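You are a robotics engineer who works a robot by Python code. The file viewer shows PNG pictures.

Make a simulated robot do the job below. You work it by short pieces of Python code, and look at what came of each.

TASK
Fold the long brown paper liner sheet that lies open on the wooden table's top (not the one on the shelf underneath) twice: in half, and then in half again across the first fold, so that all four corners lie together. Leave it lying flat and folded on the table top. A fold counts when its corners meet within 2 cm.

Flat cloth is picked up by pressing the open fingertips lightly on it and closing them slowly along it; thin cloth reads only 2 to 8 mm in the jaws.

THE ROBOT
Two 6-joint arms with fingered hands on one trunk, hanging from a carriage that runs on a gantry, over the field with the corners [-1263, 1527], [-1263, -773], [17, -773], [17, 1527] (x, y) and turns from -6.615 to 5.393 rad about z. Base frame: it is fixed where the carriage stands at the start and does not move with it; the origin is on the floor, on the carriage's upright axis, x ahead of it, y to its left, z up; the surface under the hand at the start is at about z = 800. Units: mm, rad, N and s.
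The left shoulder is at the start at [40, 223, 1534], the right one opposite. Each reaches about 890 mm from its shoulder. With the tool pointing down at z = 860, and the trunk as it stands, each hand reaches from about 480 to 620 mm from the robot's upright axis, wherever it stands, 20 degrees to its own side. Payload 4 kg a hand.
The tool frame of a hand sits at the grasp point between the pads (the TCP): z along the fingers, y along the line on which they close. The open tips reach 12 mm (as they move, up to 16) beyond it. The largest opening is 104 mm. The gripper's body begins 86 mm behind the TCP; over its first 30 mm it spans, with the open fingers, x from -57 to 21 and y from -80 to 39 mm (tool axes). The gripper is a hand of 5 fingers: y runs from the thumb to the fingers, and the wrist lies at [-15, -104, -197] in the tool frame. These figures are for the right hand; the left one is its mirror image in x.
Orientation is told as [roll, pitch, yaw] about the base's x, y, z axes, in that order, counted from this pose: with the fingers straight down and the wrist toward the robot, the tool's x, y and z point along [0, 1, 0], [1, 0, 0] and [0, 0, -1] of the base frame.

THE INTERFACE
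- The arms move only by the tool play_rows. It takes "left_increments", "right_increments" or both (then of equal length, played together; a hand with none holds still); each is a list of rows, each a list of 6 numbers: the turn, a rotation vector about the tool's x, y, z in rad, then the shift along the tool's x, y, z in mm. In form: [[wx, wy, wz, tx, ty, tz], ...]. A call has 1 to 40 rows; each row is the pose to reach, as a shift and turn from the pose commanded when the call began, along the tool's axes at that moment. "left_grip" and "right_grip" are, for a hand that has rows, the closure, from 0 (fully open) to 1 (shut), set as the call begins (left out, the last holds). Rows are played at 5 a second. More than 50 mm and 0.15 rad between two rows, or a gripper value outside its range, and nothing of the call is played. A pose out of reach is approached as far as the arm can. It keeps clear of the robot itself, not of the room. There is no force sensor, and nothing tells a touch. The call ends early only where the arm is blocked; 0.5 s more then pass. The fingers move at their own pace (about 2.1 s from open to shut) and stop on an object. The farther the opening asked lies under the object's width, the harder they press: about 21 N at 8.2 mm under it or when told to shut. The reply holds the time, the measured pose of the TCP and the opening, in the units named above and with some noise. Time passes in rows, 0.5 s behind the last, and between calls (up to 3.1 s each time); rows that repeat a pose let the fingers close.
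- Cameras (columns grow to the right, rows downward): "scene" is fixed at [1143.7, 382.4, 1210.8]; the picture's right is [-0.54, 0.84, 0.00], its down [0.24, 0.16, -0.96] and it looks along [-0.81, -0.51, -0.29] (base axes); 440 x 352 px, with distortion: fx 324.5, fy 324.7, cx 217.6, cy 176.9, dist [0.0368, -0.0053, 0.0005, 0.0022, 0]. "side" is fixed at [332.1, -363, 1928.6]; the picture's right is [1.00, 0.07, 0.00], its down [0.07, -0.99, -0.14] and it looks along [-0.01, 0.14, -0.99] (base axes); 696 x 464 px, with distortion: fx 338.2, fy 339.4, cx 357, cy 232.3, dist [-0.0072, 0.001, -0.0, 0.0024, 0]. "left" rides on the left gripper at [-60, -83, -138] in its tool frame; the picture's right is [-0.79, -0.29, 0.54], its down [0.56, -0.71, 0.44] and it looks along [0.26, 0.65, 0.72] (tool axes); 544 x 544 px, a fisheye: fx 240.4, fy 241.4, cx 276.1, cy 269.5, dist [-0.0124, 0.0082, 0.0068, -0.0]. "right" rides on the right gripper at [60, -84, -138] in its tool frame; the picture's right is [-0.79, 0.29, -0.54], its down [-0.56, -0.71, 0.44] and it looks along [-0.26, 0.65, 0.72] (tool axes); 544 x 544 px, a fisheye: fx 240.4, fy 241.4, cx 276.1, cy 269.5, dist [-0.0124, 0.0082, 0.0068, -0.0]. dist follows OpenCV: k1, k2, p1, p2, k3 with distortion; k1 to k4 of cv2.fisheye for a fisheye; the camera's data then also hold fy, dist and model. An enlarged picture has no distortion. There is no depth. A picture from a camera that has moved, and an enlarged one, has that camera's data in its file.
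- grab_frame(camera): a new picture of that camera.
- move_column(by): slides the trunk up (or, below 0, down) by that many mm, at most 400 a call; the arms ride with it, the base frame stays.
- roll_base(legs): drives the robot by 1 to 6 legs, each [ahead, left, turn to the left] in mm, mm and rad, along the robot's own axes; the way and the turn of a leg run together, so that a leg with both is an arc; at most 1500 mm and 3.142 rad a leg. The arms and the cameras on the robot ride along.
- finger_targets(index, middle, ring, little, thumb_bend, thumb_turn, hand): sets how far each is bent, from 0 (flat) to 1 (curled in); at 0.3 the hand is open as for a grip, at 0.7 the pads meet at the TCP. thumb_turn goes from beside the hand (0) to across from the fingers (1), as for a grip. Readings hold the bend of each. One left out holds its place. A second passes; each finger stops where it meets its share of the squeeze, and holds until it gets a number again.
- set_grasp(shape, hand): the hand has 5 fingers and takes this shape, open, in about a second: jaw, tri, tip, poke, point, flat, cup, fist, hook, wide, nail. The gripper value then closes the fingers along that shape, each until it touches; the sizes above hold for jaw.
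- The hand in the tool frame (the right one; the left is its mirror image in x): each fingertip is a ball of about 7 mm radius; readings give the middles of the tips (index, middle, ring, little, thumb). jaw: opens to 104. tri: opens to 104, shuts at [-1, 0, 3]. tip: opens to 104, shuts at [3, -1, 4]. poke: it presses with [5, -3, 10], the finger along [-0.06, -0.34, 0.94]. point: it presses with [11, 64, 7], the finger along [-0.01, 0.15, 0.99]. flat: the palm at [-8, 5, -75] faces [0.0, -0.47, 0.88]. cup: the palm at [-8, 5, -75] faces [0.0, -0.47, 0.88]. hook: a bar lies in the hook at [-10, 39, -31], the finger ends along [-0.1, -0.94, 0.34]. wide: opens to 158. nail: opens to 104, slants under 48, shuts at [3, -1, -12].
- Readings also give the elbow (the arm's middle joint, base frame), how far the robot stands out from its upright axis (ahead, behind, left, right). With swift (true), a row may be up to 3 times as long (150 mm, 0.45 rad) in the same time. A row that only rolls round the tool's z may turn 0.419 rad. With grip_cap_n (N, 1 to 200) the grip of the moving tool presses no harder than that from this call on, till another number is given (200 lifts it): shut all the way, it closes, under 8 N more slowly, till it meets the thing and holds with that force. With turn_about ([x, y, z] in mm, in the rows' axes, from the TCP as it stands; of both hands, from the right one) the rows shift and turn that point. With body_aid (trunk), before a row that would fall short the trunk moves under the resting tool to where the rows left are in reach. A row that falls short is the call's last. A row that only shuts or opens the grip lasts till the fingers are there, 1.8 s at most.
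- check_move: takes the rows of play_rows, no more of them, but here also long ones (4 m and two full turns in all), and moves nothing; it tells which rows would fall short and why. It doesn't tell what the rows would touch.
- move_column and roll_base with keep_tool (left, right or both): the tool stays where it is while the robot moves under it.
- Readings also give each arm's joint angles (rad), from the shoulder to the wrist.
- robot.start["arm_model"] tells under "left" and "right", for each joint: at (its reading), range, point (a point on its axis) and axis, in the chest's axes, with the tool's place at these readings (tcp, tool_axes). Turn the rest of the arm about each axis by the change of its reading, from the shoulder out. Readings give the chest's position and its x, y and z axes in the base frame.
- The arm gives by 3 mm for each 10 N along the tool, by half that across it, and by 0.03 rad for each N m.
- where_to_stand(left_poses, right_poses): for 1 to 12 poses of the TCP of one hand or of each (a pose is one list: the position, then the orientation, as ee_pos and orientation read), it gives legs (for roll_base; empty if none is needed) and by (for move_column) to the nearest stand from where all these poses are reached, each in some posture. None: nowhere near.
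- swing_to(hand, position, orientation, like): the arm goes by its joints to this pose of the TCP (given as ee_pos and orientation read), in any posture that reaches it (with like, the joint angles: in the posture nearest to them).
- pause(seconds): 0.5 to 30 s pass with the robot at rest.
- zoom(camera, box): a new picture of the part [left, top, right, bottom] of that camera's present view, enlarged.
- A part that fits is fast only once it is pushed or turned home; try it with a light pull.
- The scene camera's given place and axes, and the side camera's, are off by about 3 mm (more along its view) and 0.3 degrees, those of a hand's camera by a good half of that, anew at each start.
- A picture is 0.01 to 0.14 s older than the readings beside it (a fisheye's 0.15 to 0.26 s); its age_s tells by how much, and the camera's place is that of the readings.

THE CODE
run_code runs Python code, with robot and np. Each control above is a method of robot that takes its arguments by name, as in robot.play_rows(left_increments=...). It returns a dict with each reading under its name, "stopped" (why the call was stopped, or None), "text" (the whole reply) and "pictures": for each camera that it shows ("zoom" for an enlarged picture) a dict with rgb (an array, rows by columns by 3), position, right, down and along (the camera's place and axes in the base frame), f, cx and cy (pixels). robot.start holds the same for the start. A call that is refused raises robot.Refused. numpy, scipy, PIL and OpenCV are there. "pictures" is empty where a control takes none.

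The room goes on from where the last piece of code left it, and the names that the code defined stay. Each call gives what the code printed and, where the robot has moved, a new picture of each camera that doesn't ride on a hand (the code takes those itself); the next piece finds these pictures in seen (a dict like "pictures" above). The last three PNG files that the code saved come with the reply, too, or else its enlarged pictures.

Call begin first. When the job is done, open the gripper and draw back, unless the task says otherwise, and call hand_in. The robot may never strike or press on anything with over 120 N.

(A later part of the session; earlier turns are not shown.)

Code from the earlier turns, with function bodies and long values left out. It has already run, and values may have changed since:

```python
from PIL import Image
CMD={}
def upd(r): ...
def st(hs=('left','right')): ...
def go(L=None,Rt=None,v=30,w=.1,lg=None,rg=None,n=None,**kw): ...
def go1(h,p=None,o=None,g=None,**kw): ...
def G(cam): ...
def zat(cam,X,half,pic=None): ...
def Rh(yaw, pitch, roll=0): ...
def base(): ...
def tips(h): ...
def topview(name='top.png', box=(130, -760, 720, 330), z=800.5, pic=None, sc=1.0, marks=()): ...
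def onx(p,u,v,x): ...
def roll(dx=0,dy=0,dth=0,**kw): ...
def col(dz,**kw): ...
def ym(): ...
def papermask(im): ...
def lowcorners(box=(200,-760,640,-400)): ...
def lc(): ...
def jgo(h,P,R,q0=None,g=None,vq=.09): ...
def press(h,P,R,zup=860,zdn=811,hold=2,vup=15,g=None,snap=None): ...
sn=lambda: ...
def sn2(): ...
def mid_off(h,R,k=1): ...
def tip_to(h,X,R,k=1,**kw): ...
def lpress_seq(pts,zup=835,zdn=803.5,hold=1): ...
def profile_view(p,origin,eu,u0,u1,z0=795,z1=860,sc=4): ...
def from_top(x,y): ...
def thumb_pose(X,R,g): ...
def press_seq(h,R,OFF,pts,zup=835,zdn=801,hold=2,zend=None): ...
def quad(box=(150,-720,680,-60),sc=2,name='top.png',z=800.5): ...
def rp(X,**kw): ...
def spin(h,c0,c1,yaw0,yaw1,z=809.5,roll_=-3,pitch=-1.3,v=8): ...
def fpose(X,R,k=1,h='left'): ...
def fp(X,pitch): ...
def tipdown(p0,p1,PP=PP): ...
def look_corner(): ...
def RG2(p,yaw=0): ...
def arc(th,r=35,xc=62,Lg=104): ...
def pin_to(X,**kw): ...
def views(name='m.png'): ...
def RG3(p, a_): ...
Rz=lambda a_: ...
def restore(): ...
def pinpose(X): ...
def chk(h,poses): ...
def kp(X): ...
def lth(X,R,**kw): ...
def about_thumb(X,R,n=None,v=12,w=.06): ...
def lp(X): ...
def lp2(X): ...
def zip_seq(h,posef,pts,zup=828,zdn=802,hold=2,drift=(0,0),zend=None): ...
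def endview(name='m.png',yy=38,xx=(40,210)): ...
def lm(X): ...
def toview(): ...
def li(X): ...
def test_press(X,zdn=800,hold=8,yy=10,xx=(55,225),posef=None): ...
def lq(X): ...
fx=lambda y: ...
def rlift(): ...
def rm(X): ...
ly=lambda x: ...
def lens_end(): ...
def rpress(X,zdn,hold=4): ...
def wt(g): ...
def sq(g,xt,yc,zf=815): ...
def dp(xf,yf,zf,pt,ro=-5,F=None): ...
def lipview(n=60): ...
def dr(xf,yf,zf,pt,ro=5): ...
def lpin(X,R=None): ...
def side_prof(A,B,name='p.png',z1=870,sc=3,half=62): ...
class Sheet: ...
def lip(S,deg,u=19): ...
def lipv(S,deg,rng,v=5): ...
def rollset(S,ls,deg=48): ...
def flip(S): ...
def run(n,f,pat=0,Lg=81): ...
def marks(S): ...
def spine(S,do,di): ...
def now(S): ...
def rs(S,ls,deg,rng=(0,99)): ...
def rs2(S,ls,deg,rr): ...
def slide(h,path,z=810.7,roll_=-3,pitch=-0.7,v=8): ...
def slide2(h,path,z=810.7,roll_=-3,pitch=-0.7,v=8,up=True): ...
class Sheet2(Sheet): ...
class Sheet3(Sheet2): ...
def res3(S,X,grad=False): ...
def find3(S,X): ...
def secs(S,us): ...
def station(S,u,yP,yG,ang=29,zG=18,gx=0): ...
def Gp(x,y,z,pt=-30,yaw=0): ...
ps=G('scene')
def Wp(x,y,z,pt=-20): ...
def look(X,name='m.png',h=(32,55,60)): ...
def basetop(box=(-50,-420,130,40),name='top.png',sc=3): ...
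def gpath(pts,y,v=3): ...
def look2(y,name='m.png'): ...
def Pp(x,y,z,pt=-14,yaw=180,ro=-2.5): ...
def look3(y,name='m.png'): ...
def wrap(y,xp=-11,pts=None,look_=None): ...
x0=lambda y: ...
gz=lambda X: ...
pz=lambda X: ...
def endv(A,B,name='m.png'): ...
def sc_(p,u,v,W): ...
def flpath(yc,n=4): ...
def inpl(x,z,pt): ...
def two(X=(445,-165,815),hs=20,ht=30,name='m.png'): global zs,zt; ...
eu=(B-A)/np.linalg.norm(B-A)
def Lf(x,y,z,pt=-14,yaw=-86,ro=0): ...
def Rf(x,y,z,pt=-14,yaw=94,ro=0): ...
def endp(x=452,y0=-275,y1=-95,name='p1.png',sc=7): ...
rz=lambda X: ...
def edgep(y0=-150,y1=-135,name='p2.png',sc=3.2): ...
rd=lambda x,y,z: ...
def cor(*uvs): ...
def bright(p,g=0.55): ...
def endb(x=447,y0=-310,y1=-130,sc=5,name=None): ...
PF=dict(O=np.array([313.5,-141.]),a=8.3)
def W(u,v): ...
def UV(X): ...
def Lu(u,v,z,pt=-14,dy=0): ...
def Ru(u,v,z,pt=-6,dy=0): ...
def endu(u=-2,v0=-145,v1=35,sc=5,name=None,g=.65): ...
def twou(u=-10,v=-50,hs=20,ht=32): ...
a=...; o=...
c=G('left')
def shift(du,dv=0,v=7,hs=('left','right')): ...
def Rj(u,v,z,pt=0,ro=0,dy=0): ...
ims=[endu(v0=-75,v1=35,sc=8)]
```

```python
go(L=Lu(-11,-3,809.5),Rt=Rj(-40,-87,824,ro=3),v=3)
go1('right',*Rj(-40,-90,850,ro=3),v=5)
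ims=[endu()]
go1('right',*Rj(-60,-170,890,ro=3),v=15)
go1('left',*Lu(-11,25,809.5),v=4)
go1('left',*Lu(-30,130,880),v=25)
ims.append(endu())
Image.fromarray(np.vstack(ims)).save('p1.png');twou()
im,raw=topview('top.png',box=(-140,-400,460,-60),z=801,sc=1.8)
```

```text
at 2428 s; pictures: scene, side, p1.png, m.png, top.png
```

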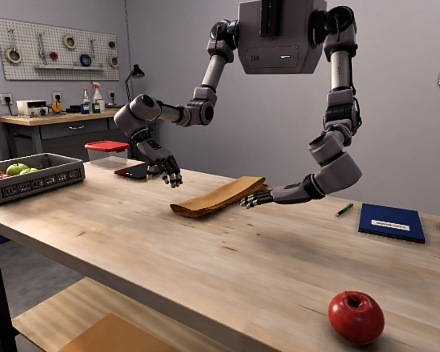

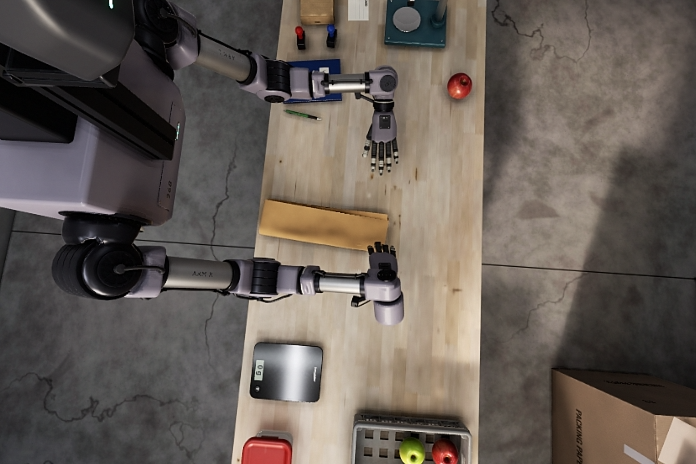

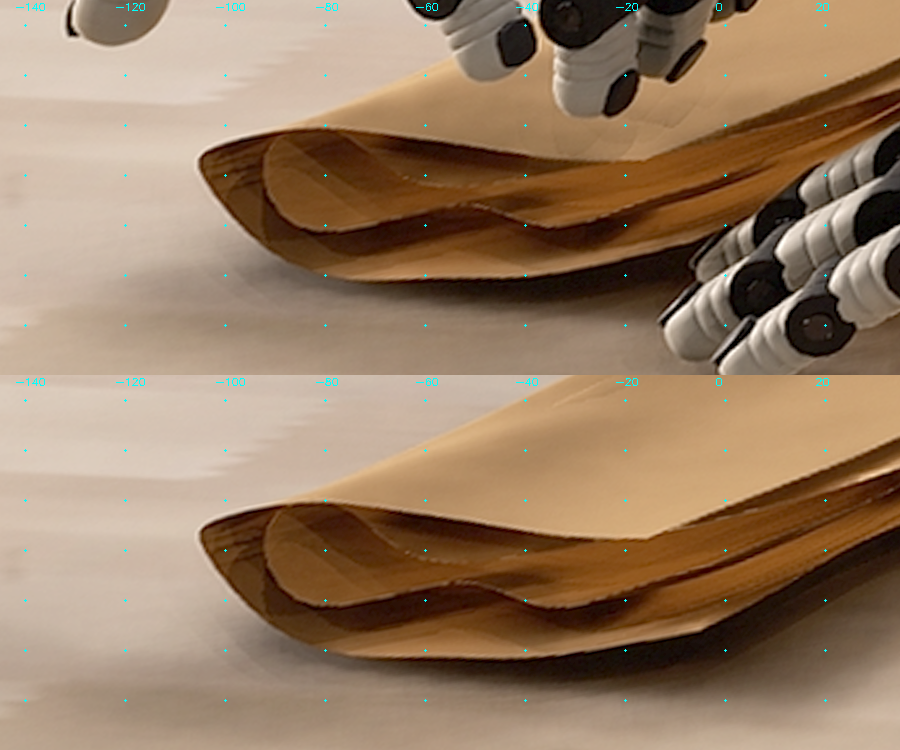

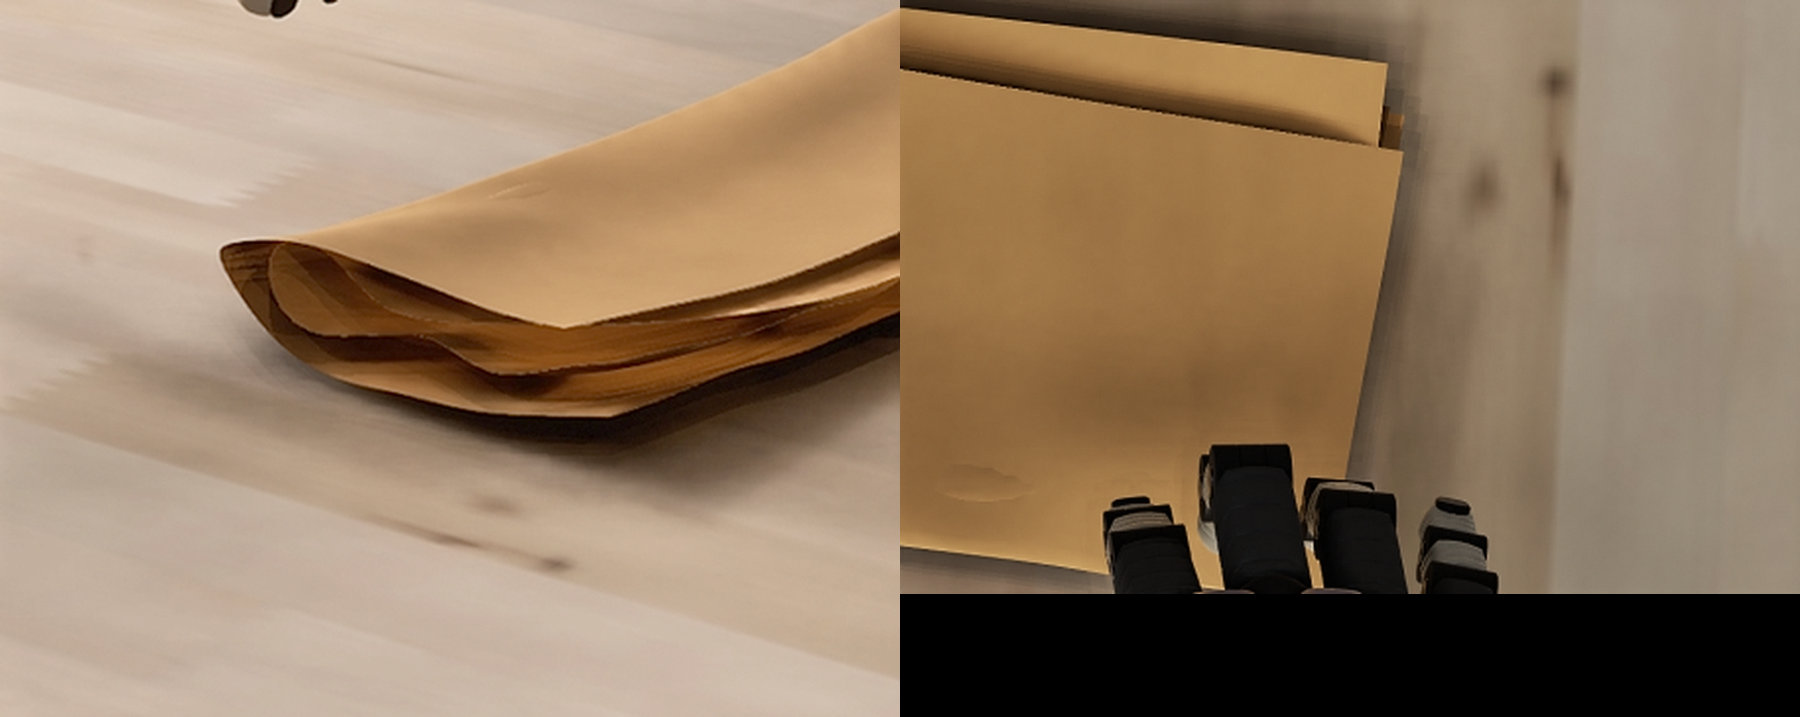

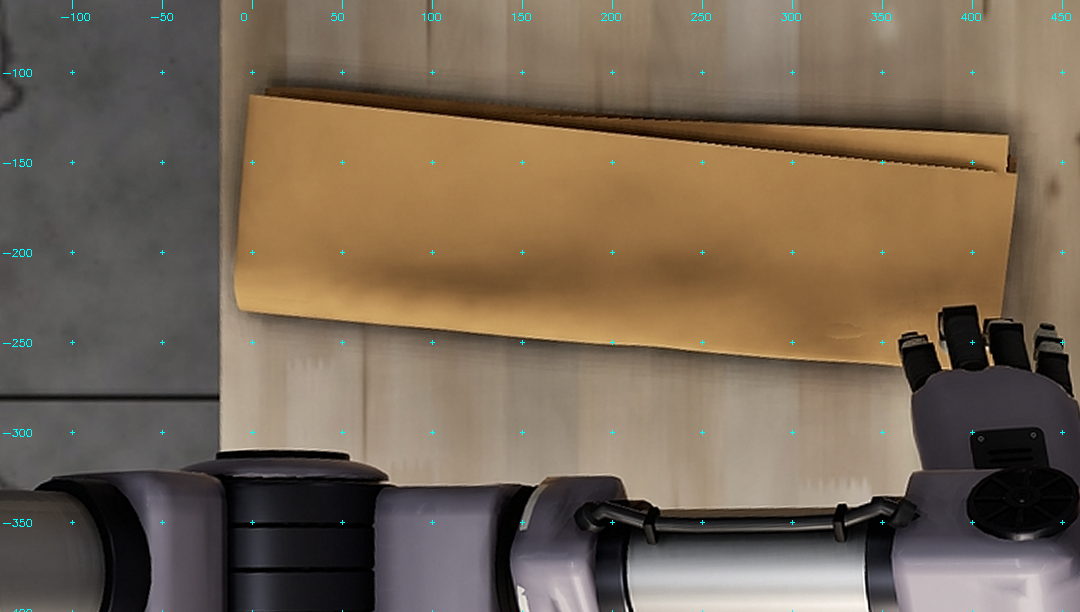

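```python
go1('right',(330,-400,895),Rh(88,0,0),v=25)
PF.update(O=np.array([423,-150.]),a=-5.5)
endu(sc=7,name='p1.png');twou()
def edgeu(v=-10,name='p2.png',sc=3.2):
    a=np.radians(PF['a']);o=W(-450,v);eu=np.array([np.cos(a),np.sin(a),0])
    pa=zat('scene',(*W(-320,v),830),36,ps);pb=zat('scene',(*W(-100,v),825),44,ps)
    im=np.hstack([profile_view(pa,(*o,0),eu,0,240,790,885,sc),profile_view(pb,(*o,0),eu,240,480,790,885,sc)]);im=(255*(im/255.)**.65).astype(np.uint8)
    if name: Image.fromarray(im).save(name)
    return im
edgeu();
```

```text
at 2435 s; pictures: scene, side, p1.png, m.png, p2.png
```

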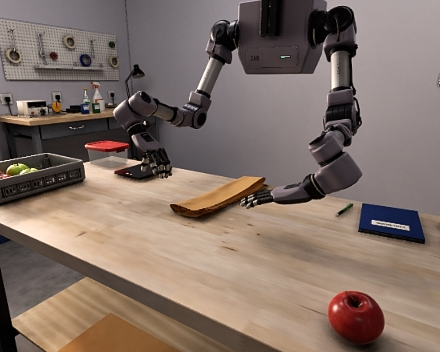

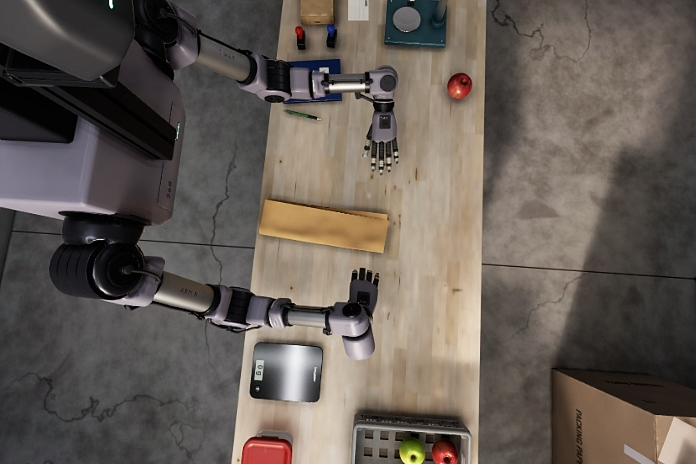

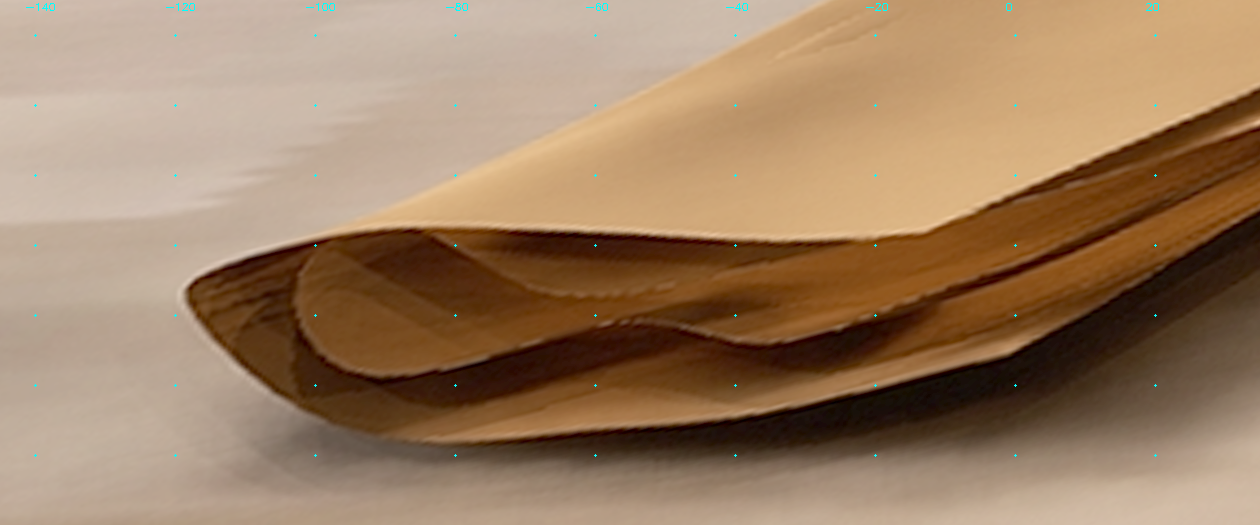

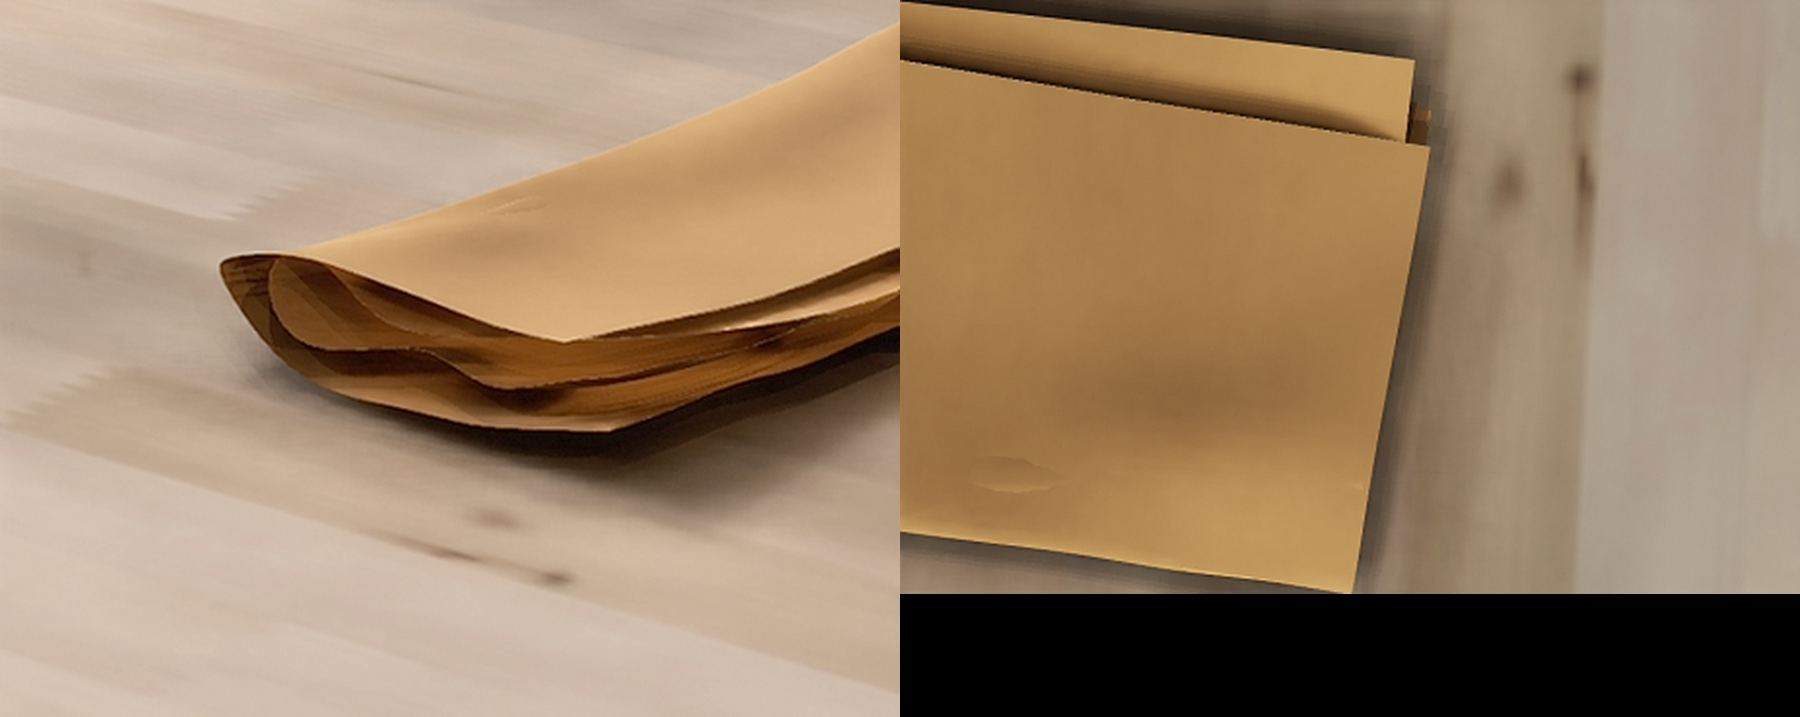

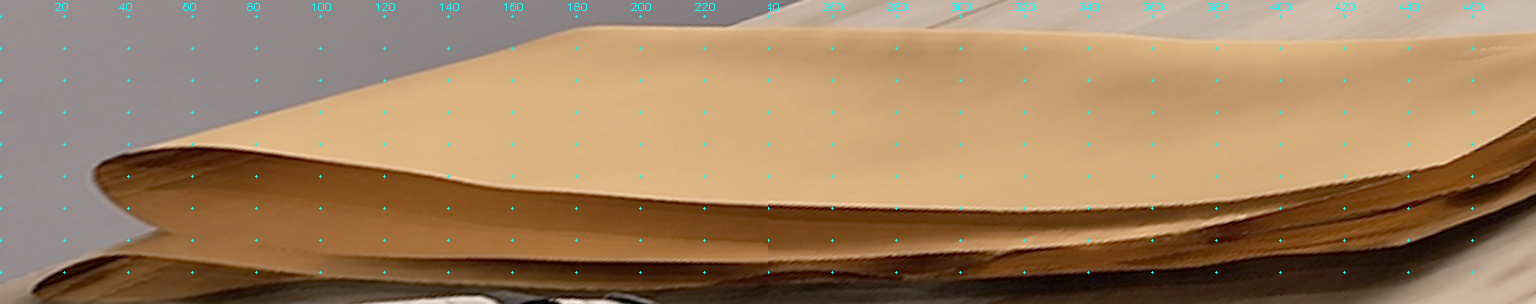

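```python
def jpress(u,v,z=812.8,zup=850,look=None):
    # middle fingertip of the right jaw at (u,v)
    go1('right',*Rj(u-11,v-60,max(zup,CMD['right'][0][2]),ro=3),v=20)
    go1('right',*Rj(u-11,v-60,832,ro=3),v=8)
    go1('right',*Rj(u-11,v-60,z,ro=3),v=3)
    im=look() if look else None
    print(UV(tips('right'))[:3].tolist())
    go1('right',*Rj(u-11,v-60,832,ro=3),v=4)
    go1('right',*Rj(u-11,v-60,zup,ro=3),v=8)
    return im
ims=[jpress(-90,-70,look=endu)]
ims.append(jpress(-30,-70,look=endu))
go1('right',*Rj(-70,-190,885,ro=3),v=20)
ims.append(endu())
Image.fromarray(np.vstack(ims)).save('p1.png');twou()
```

```text
[[-112.1, -70.8, 810.7], [-90.4, -70.2, 808.6], [-69.3, -69.8, 810.7]]
[[-51.3, -70.4, 810.6], [-29.6, -69.8, 808.5], [-8.6, -69.4, 810.6]]
at 2457 s; pictures: scene, side, p1.png, m.png
```

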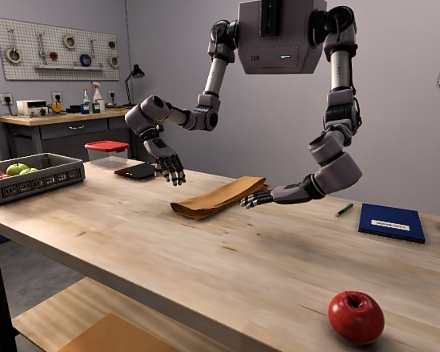

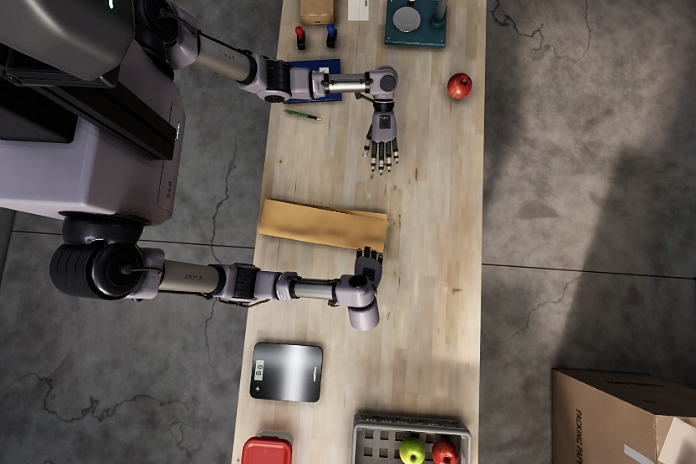

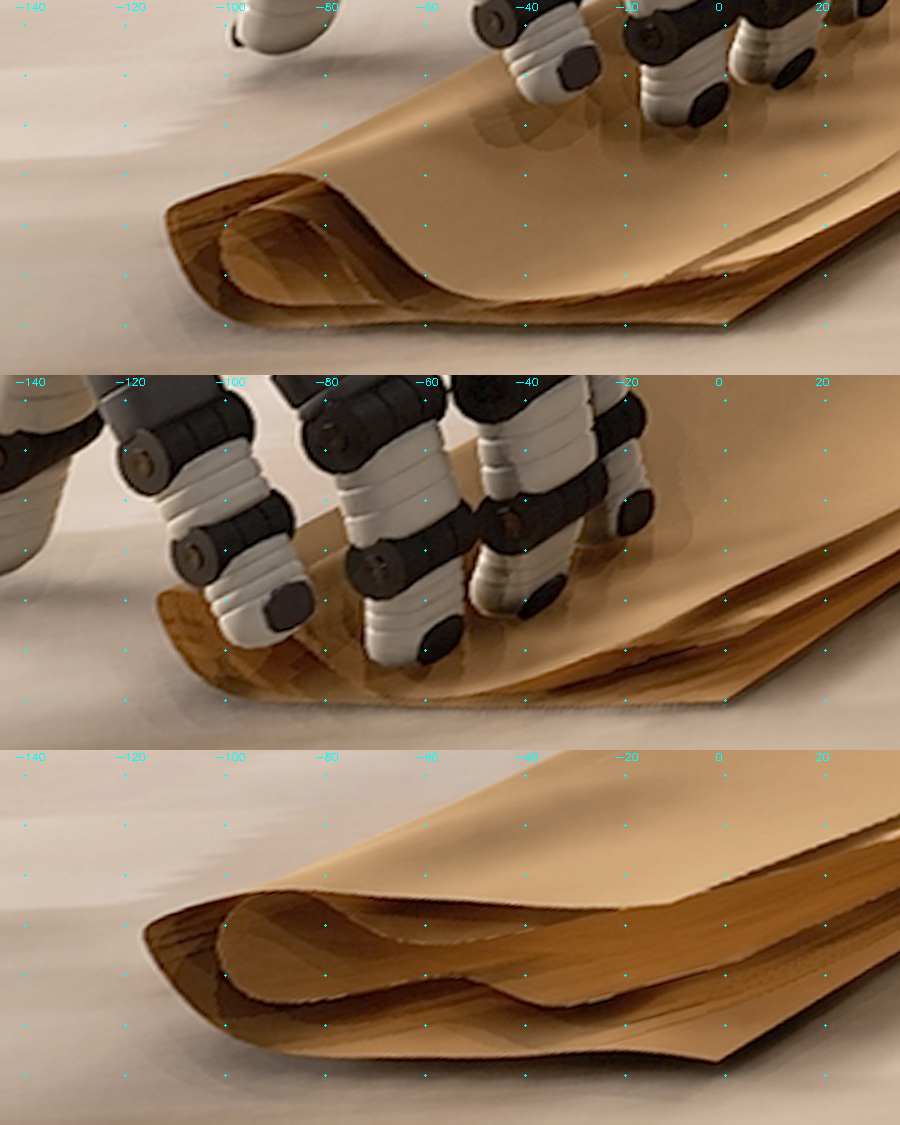

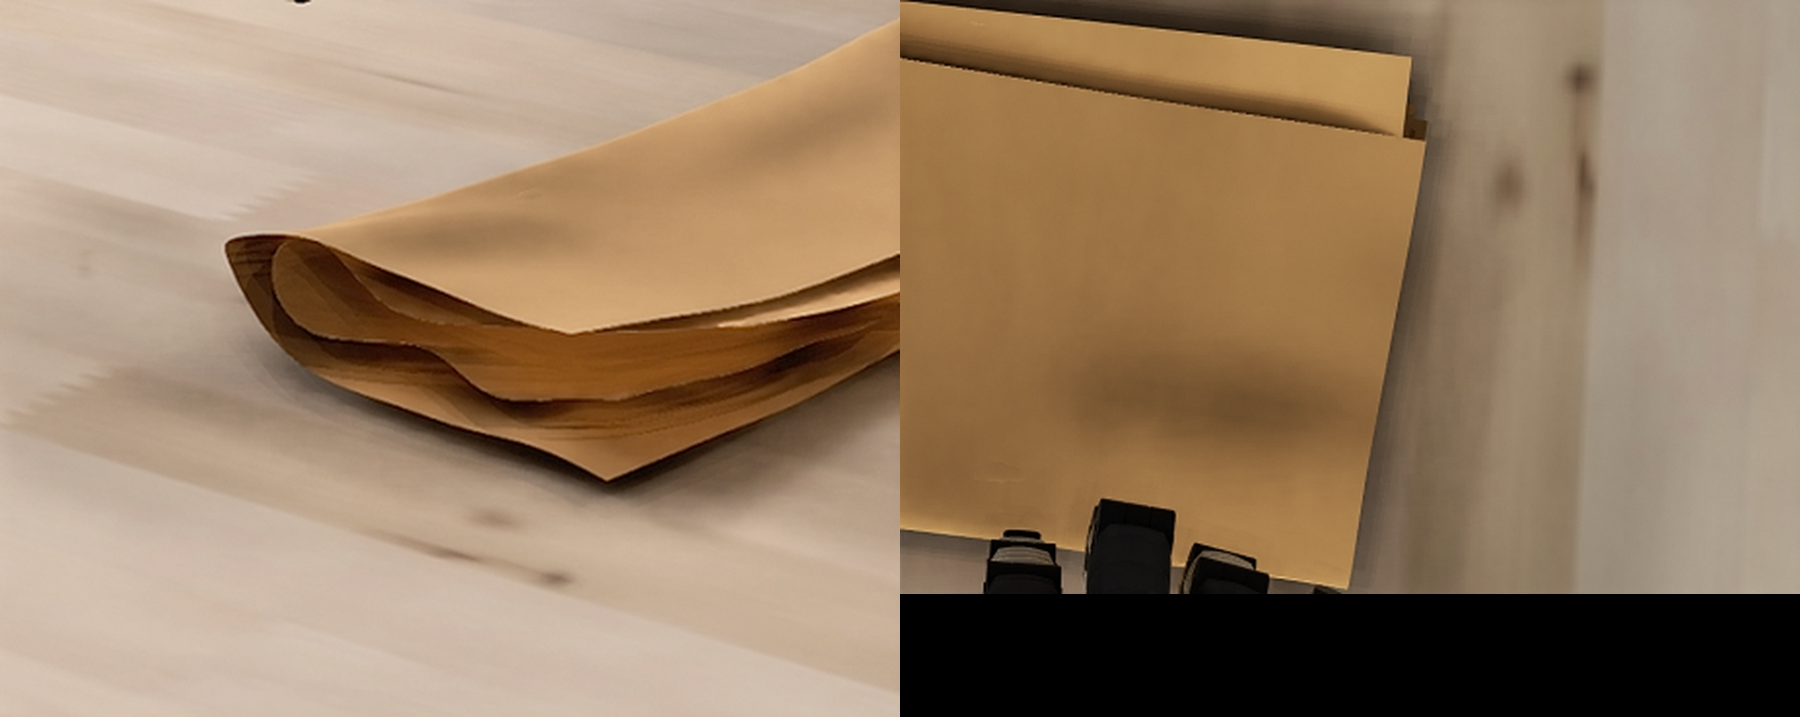

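```python
upd(robot.set_grasp(shape='flat',hand='right'));upd(robot.pause(seconds=1.5))
def fpress(u,v,z=807,pt=0,zup=852,look=None,dy=0):
    go1('right',*Ru(u,v,zup+8,pt=pt,dy=dy),v=20,w=.08)
    go1('right',*Ru(u,v,828,pt=pt,dy=dy),v=8)
    go1('right',*Ru(u,v,z,pt=pt,dy=dy),v=3)
    im=look() if look else None
    print(UV(tips('right'))[:3].tolist())
    go1('right',*Ru(u,v,828,pt=pt,dy=dy),v=4)
    go1('right',*Ru(u,v,zup,pt=pt,dy=dy),v=8)
    return im
go1('right',*Ru(-40,-130,900,pt=0),v=20)
ims=[fpress(-30,-70,pt=-4,look=endu)]
go1('right',*Ru(-50,-150,885,pt=-4),v=20)
ims.append(endu())
Image.fromarray(np.vstack(ims)).save('p1.png');twou();edgeu();
```

```text
[[-54.0, -82.1, 813.0], [-29.5, -70.7, 808.8], [-4.1, -79.4, 811.3]]
at 2472 s; pictures: scene, side, p1.png, m.png, p2.png
```

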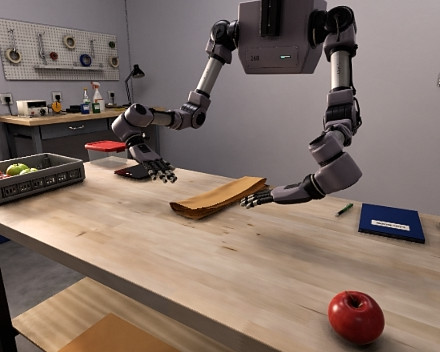

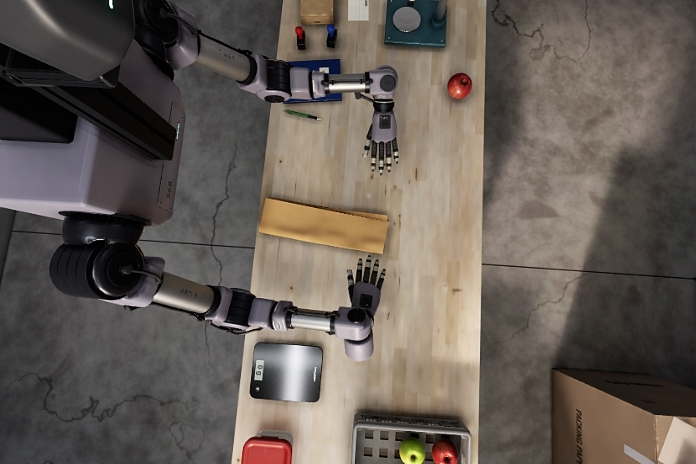

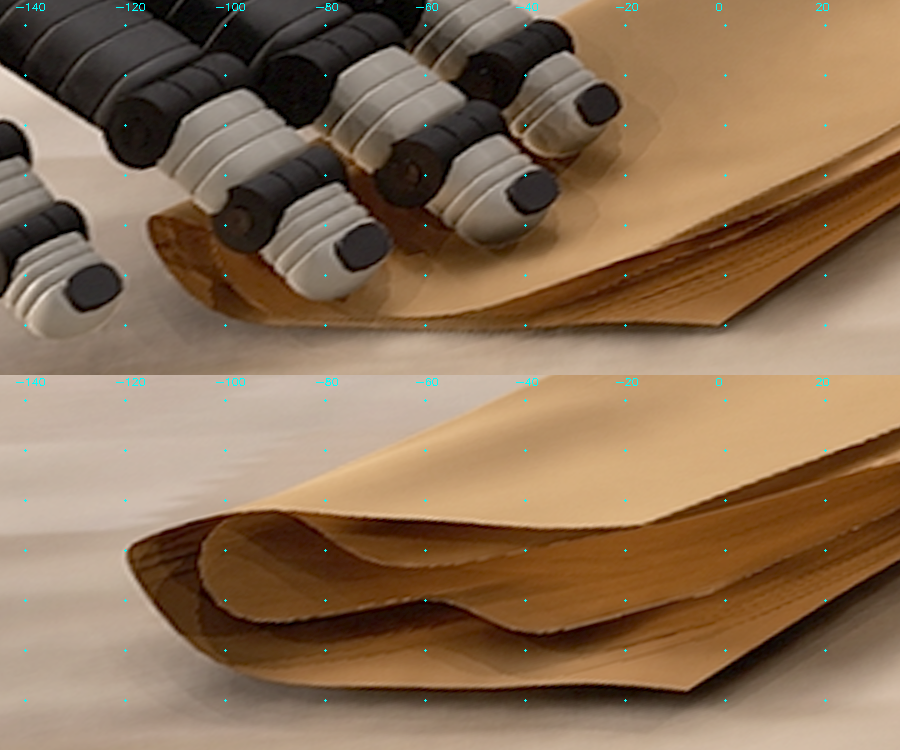

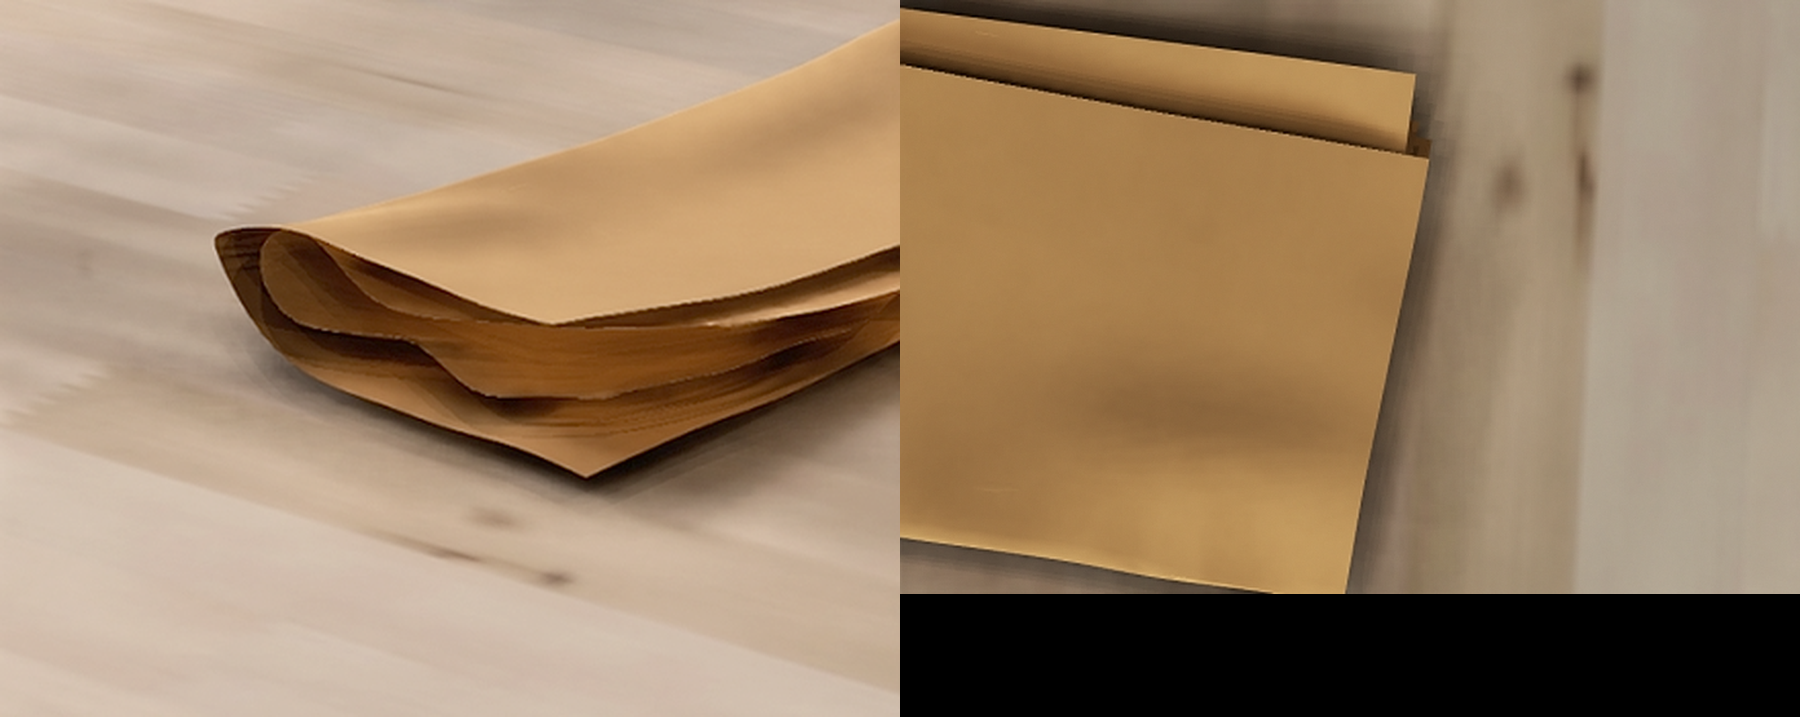

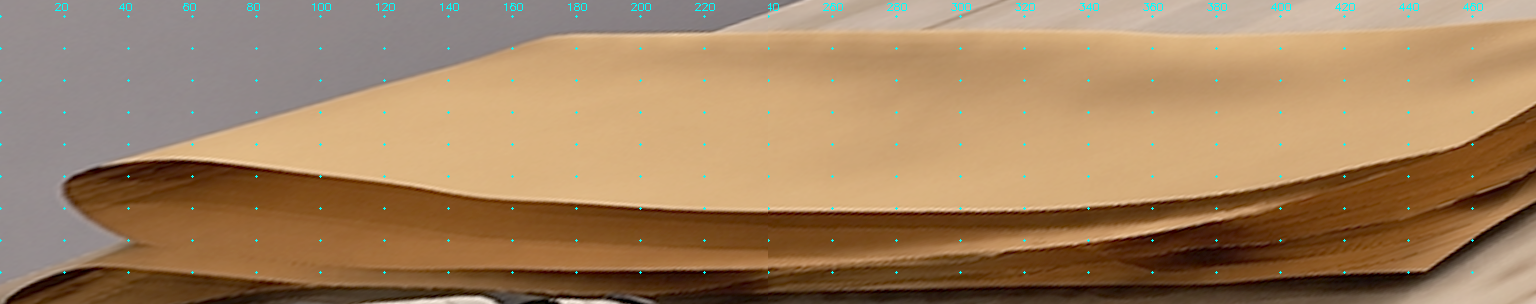

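```python
go1('right',*Rf(330,-400,835,pt=-12,yaw=100),v=20,w=.08)
c=G('right');print(c['position'],c['along'])
ims=[]
a=np.radians(PF['a']);o=W(-450,-121);eu=np.array([np.cos(a),np.sin(a),0])
for u0,u1 in ((0,240),(240,480)):
    p=zat('right',(*W(-450+(u0+u1)/2,-121),815),80,c);ims.append(profile_view(p,(*o,0),eu,u0,u1,785,865,3.4))
Image.fromarray(np.hstack(ims)).save('p2.png')
Image.fromarray(c['rgb']).resize((1000,1000),Image.LANCZOS).save('p1.png')
im,raw=topview('top.png',box=(-60,-340,480,-60),z=801,sc=2)
```

```text
Traceback (most recent call last):
  File "code302", line 1, in <module>
    go1('right',*Rf(330,-400,835,pt=-12,yaw=100),v=20,w=.08)
    ~~~^^^^^^^^^^^^^^^^^^^^^^^^^^^^^^^^^^^^^^^^^^^^^^^^^^^^^
  File "code5", line 50, in go1
    return go(Rt=pose(h,p,o),rg=g,**kw)
  File "code5", line 47, in go
    return play(interp(CMD['left'],L,n) if L is not None else None,interp(CMD['right'],Rt,n) if Rt is not None else None,lg,rg,**kw)
  File "code21", line 17, in play
    if 'fall short' in t and 'would fall short' in t: raise RuntimeError(t[:500])
                                                      ^^^^^^^^^^^^^^^^^^^^^^^^^^^
RuntimeError: right hand would fall short: row 7 (row 7: the arm is stretched; short by 12.0 mm and 0.017 rad; the last pose is in reach with the trunk moved by -150.0 mm; with body_aid the robot looks for a place from which the rows are in reach)
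right fingertips at the last pose, as now bent (base frame): [[309.0, -417.0, 833.0], [331.0, -401.0, 836.0], [357.0, -405.0, 838.0], [385.0, -425.0, 845.0], [291.0, -463.0, 852.0]]
at 2472 s; pictures: scene, side
```

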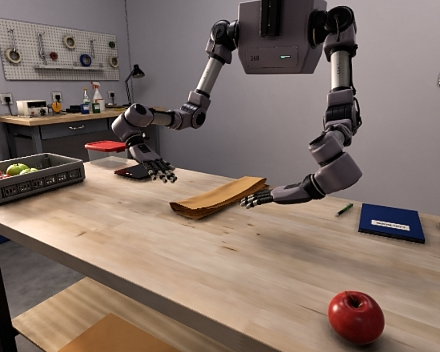

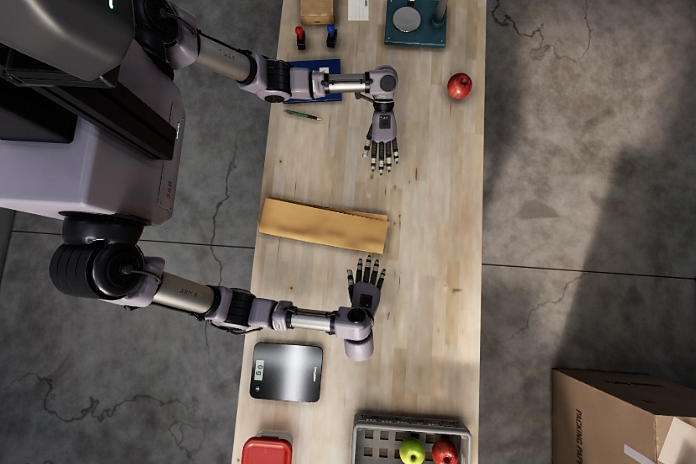

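```python
go1('right',*Rf(380,-345,845,pt=-10,yaw=84),v=20,w=.08)
c=G('right');print(c['position'],c['along'])
ims=[]
a=np.radians(PF['a']);o=W(-450,-121);eu=np.array([np.cos(a),np.sin(a),0])
for u0,u1 in ((0,240),(240,480)):
    p=zat('right',(*W(-450+(u0+u1)/2,-121),815),90,c);ims.append(profile_view(p,(*o,0),eu,u0,u1,785,865,3.4))
Image.fromarray(np.hstack(ims)).save('p2.png')
Image.fromarray(c['rgb']).resize((1000,1000),Image.LANCZOS).save('p1.png')
im,raw=topview('top.png',box=(-60,-340,480,-60),z=801,sc=2)
```

```text
[ 289.2 -544.5  927.6] [ 0.3349  0.7345 -0.5902]
at 2473 s; pictures: scene, side, p2.png, p1.png, top.png
```

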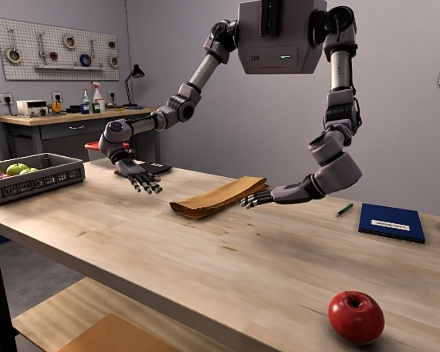

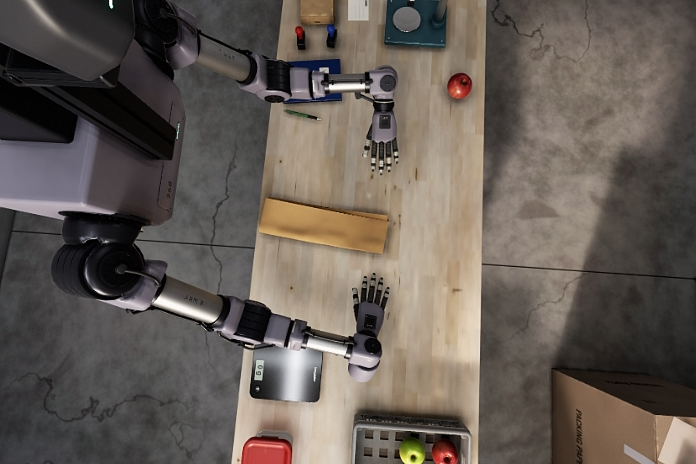

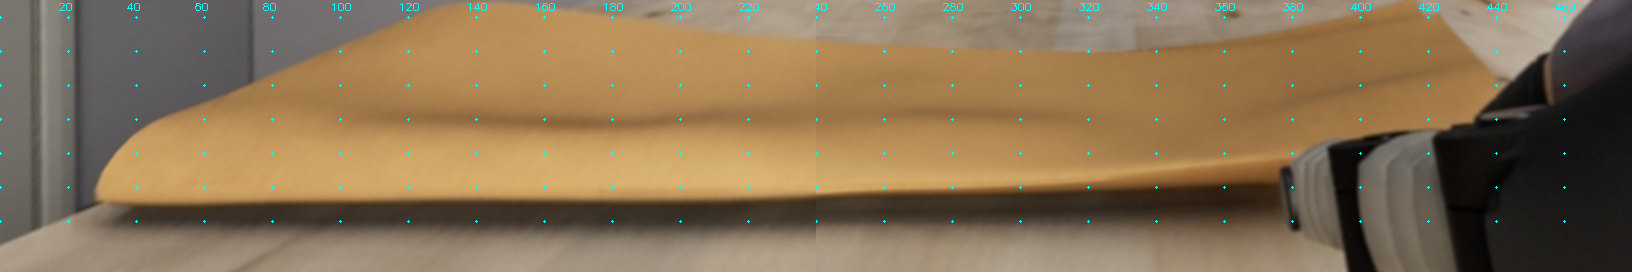

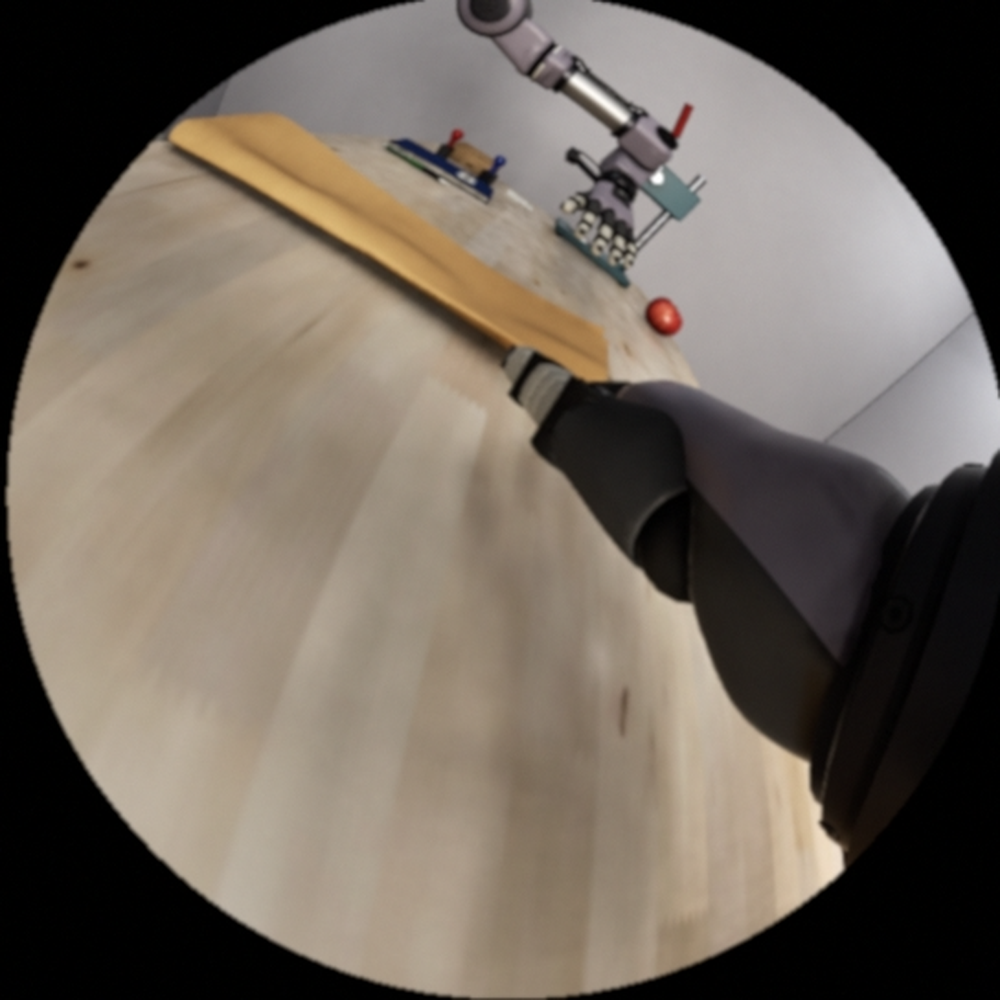

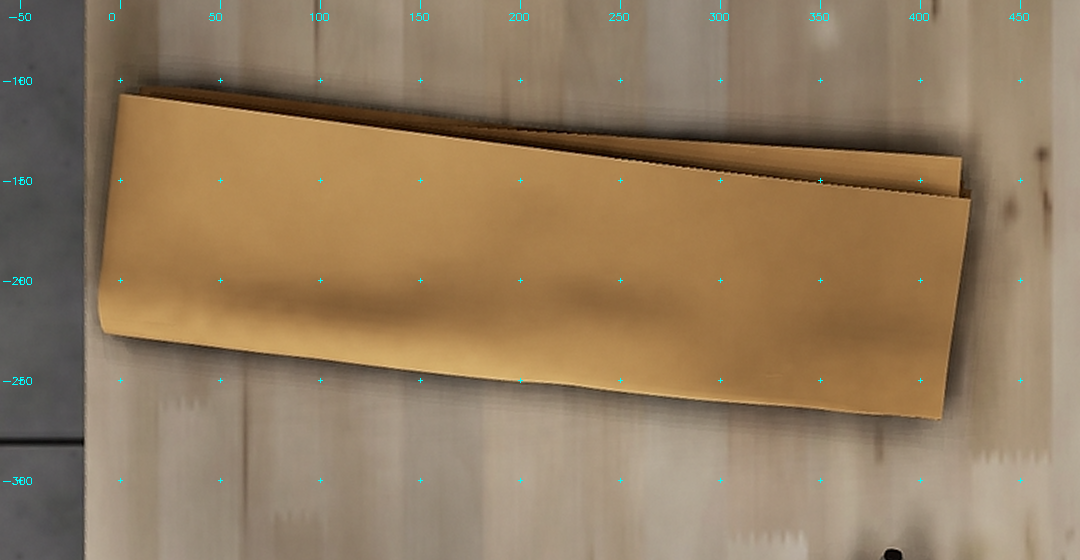

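```python
C=cor(((551,324),(1429,158)),((718,326),(1416,74)),((587,477),(1429,140)))
PF.update(O=C[2][:2].copy(),a=-6.0);print(UV(C))
go1('right',*Rj(-45,-215,890),v=20,w=.08)
upd(robot.set_grasp(shape='jaw',hand='right'))
go1('right',*Rj(-45,-205,840),g=0,v=12);go1('right',*Rj(-45,-200,814),v=5);upd(robot.pause(seconds=1))
print(UV(tips('right')))
print(chk('left',[Lu(-215,20,830),Lu(-215,-30,815),Lu(-28,-30,830),Lu(-28,-100,805)])[:300])
endu(sc=7,name='p1.png');edgeu(v=-8);
```

```text
[ 422.  -165.1  836.5] [0.7 0.7]
[ 412.7 -138.4  837.5] [9.2 9.2]
[ 424.3 -154.7  804.4] [0.8 0.8]
[[ 0.  28.2 33.8]
 [28.2  0.  38.7]
 [33.8 38.7  0. ]]
[[ -1.3 -10.5 836.5]
 [-13.3  15.  837.5]
 [  0.    0.  804.4]]
[[ -57.2 -142.4  811.5]
 [ -36.8 -138.9  810.9]
 [ -16.1 -139.4  815.8]
 [   8.8 -143.6  833.4]
 [ -46.2 -257.5  812.9]]
left hand would fall short: row 3, 4 (row 3: the arm is stretched; short by 13.0 mm and 0.0 rad; the last pose is in reach with the trunk moved by -150.0 mm; with body_aid the robot looks for a place from which the rows are in reach)
left fingertips at the last pose, as now bent (base frame): [[363.
at 2480 s; pictures: scene, side, p1.png, p2.png
```

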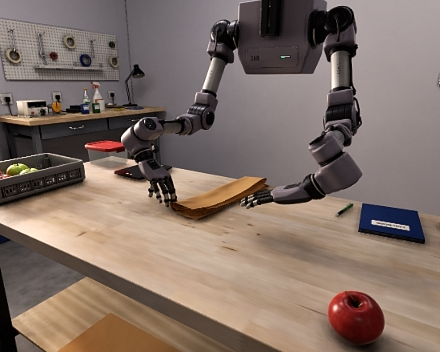

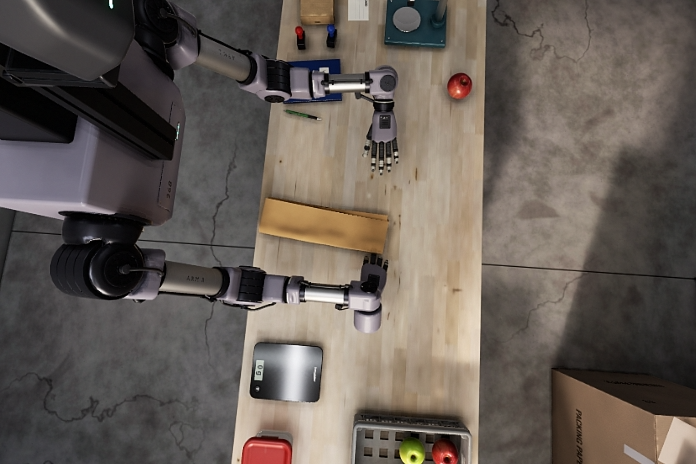

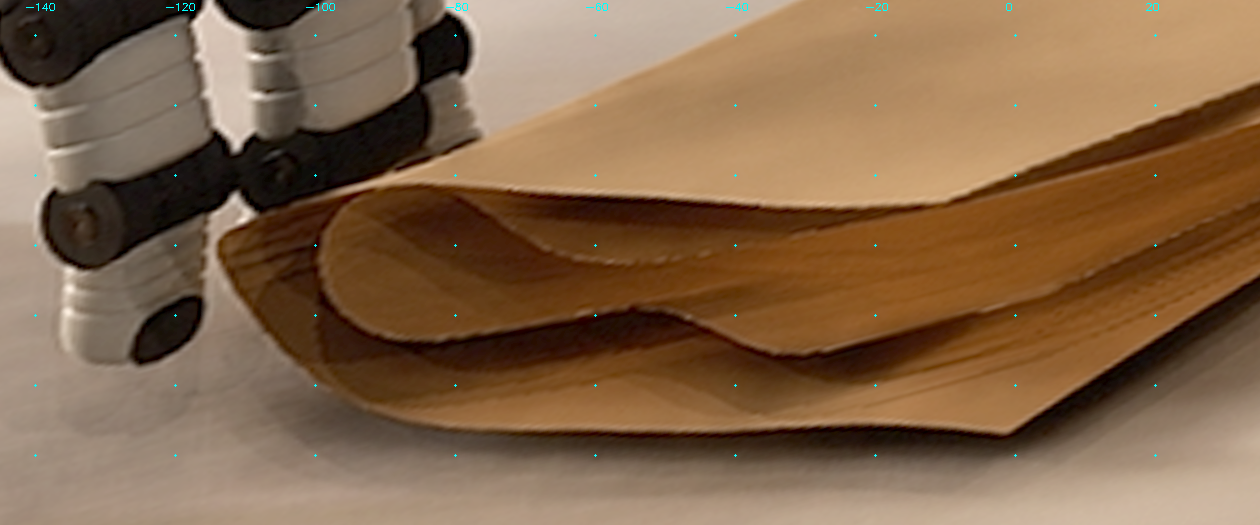

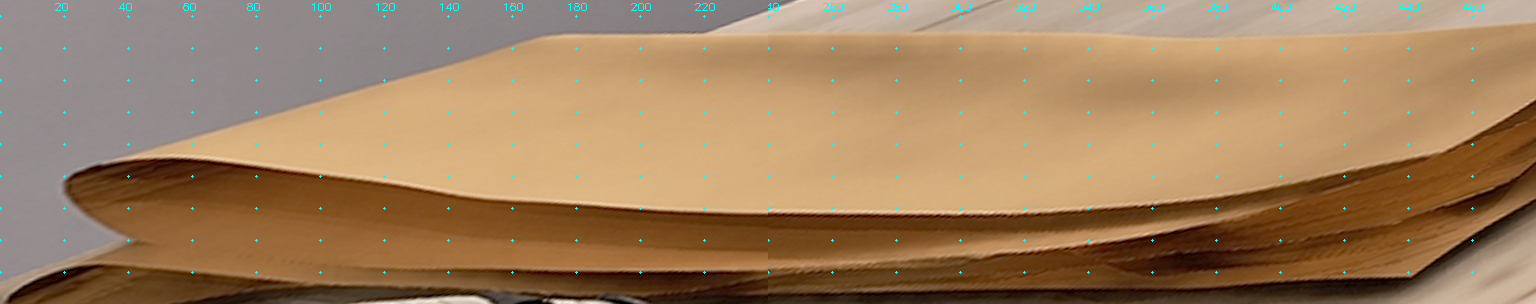

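```python
print(PF)
st()
```

```text
{'O': array([ 424.32869567, -154.73581904]), 'a': -6.0}
left [365.   78.3 835.8] [-0.004 -0.241 -1.499] w 95.7 err [1.4 1.  1.2] q [0.426, 0.222, 0.0, 1.134, 1.091, -1.595, -1.59]
right [ 357.3 -347.4  815.4] [ 0.003 -0.001  1.466] w 103.1 err [-1.4  1.5  1.4] q [0.347, 0.077, 0.0, 1.285, 0.716, -1.566, -1.457]
at 2480 s; pictures: none, as the robot has not moved
```

```python
endu(sc=7,name='p1.png');twou();edgeu(v=-8)
print(base())
```

```text
((-137.5, -150.3, 0.013), 1372.0)
at 2480 s; pictures: p1.png, m.png, p2.png
```

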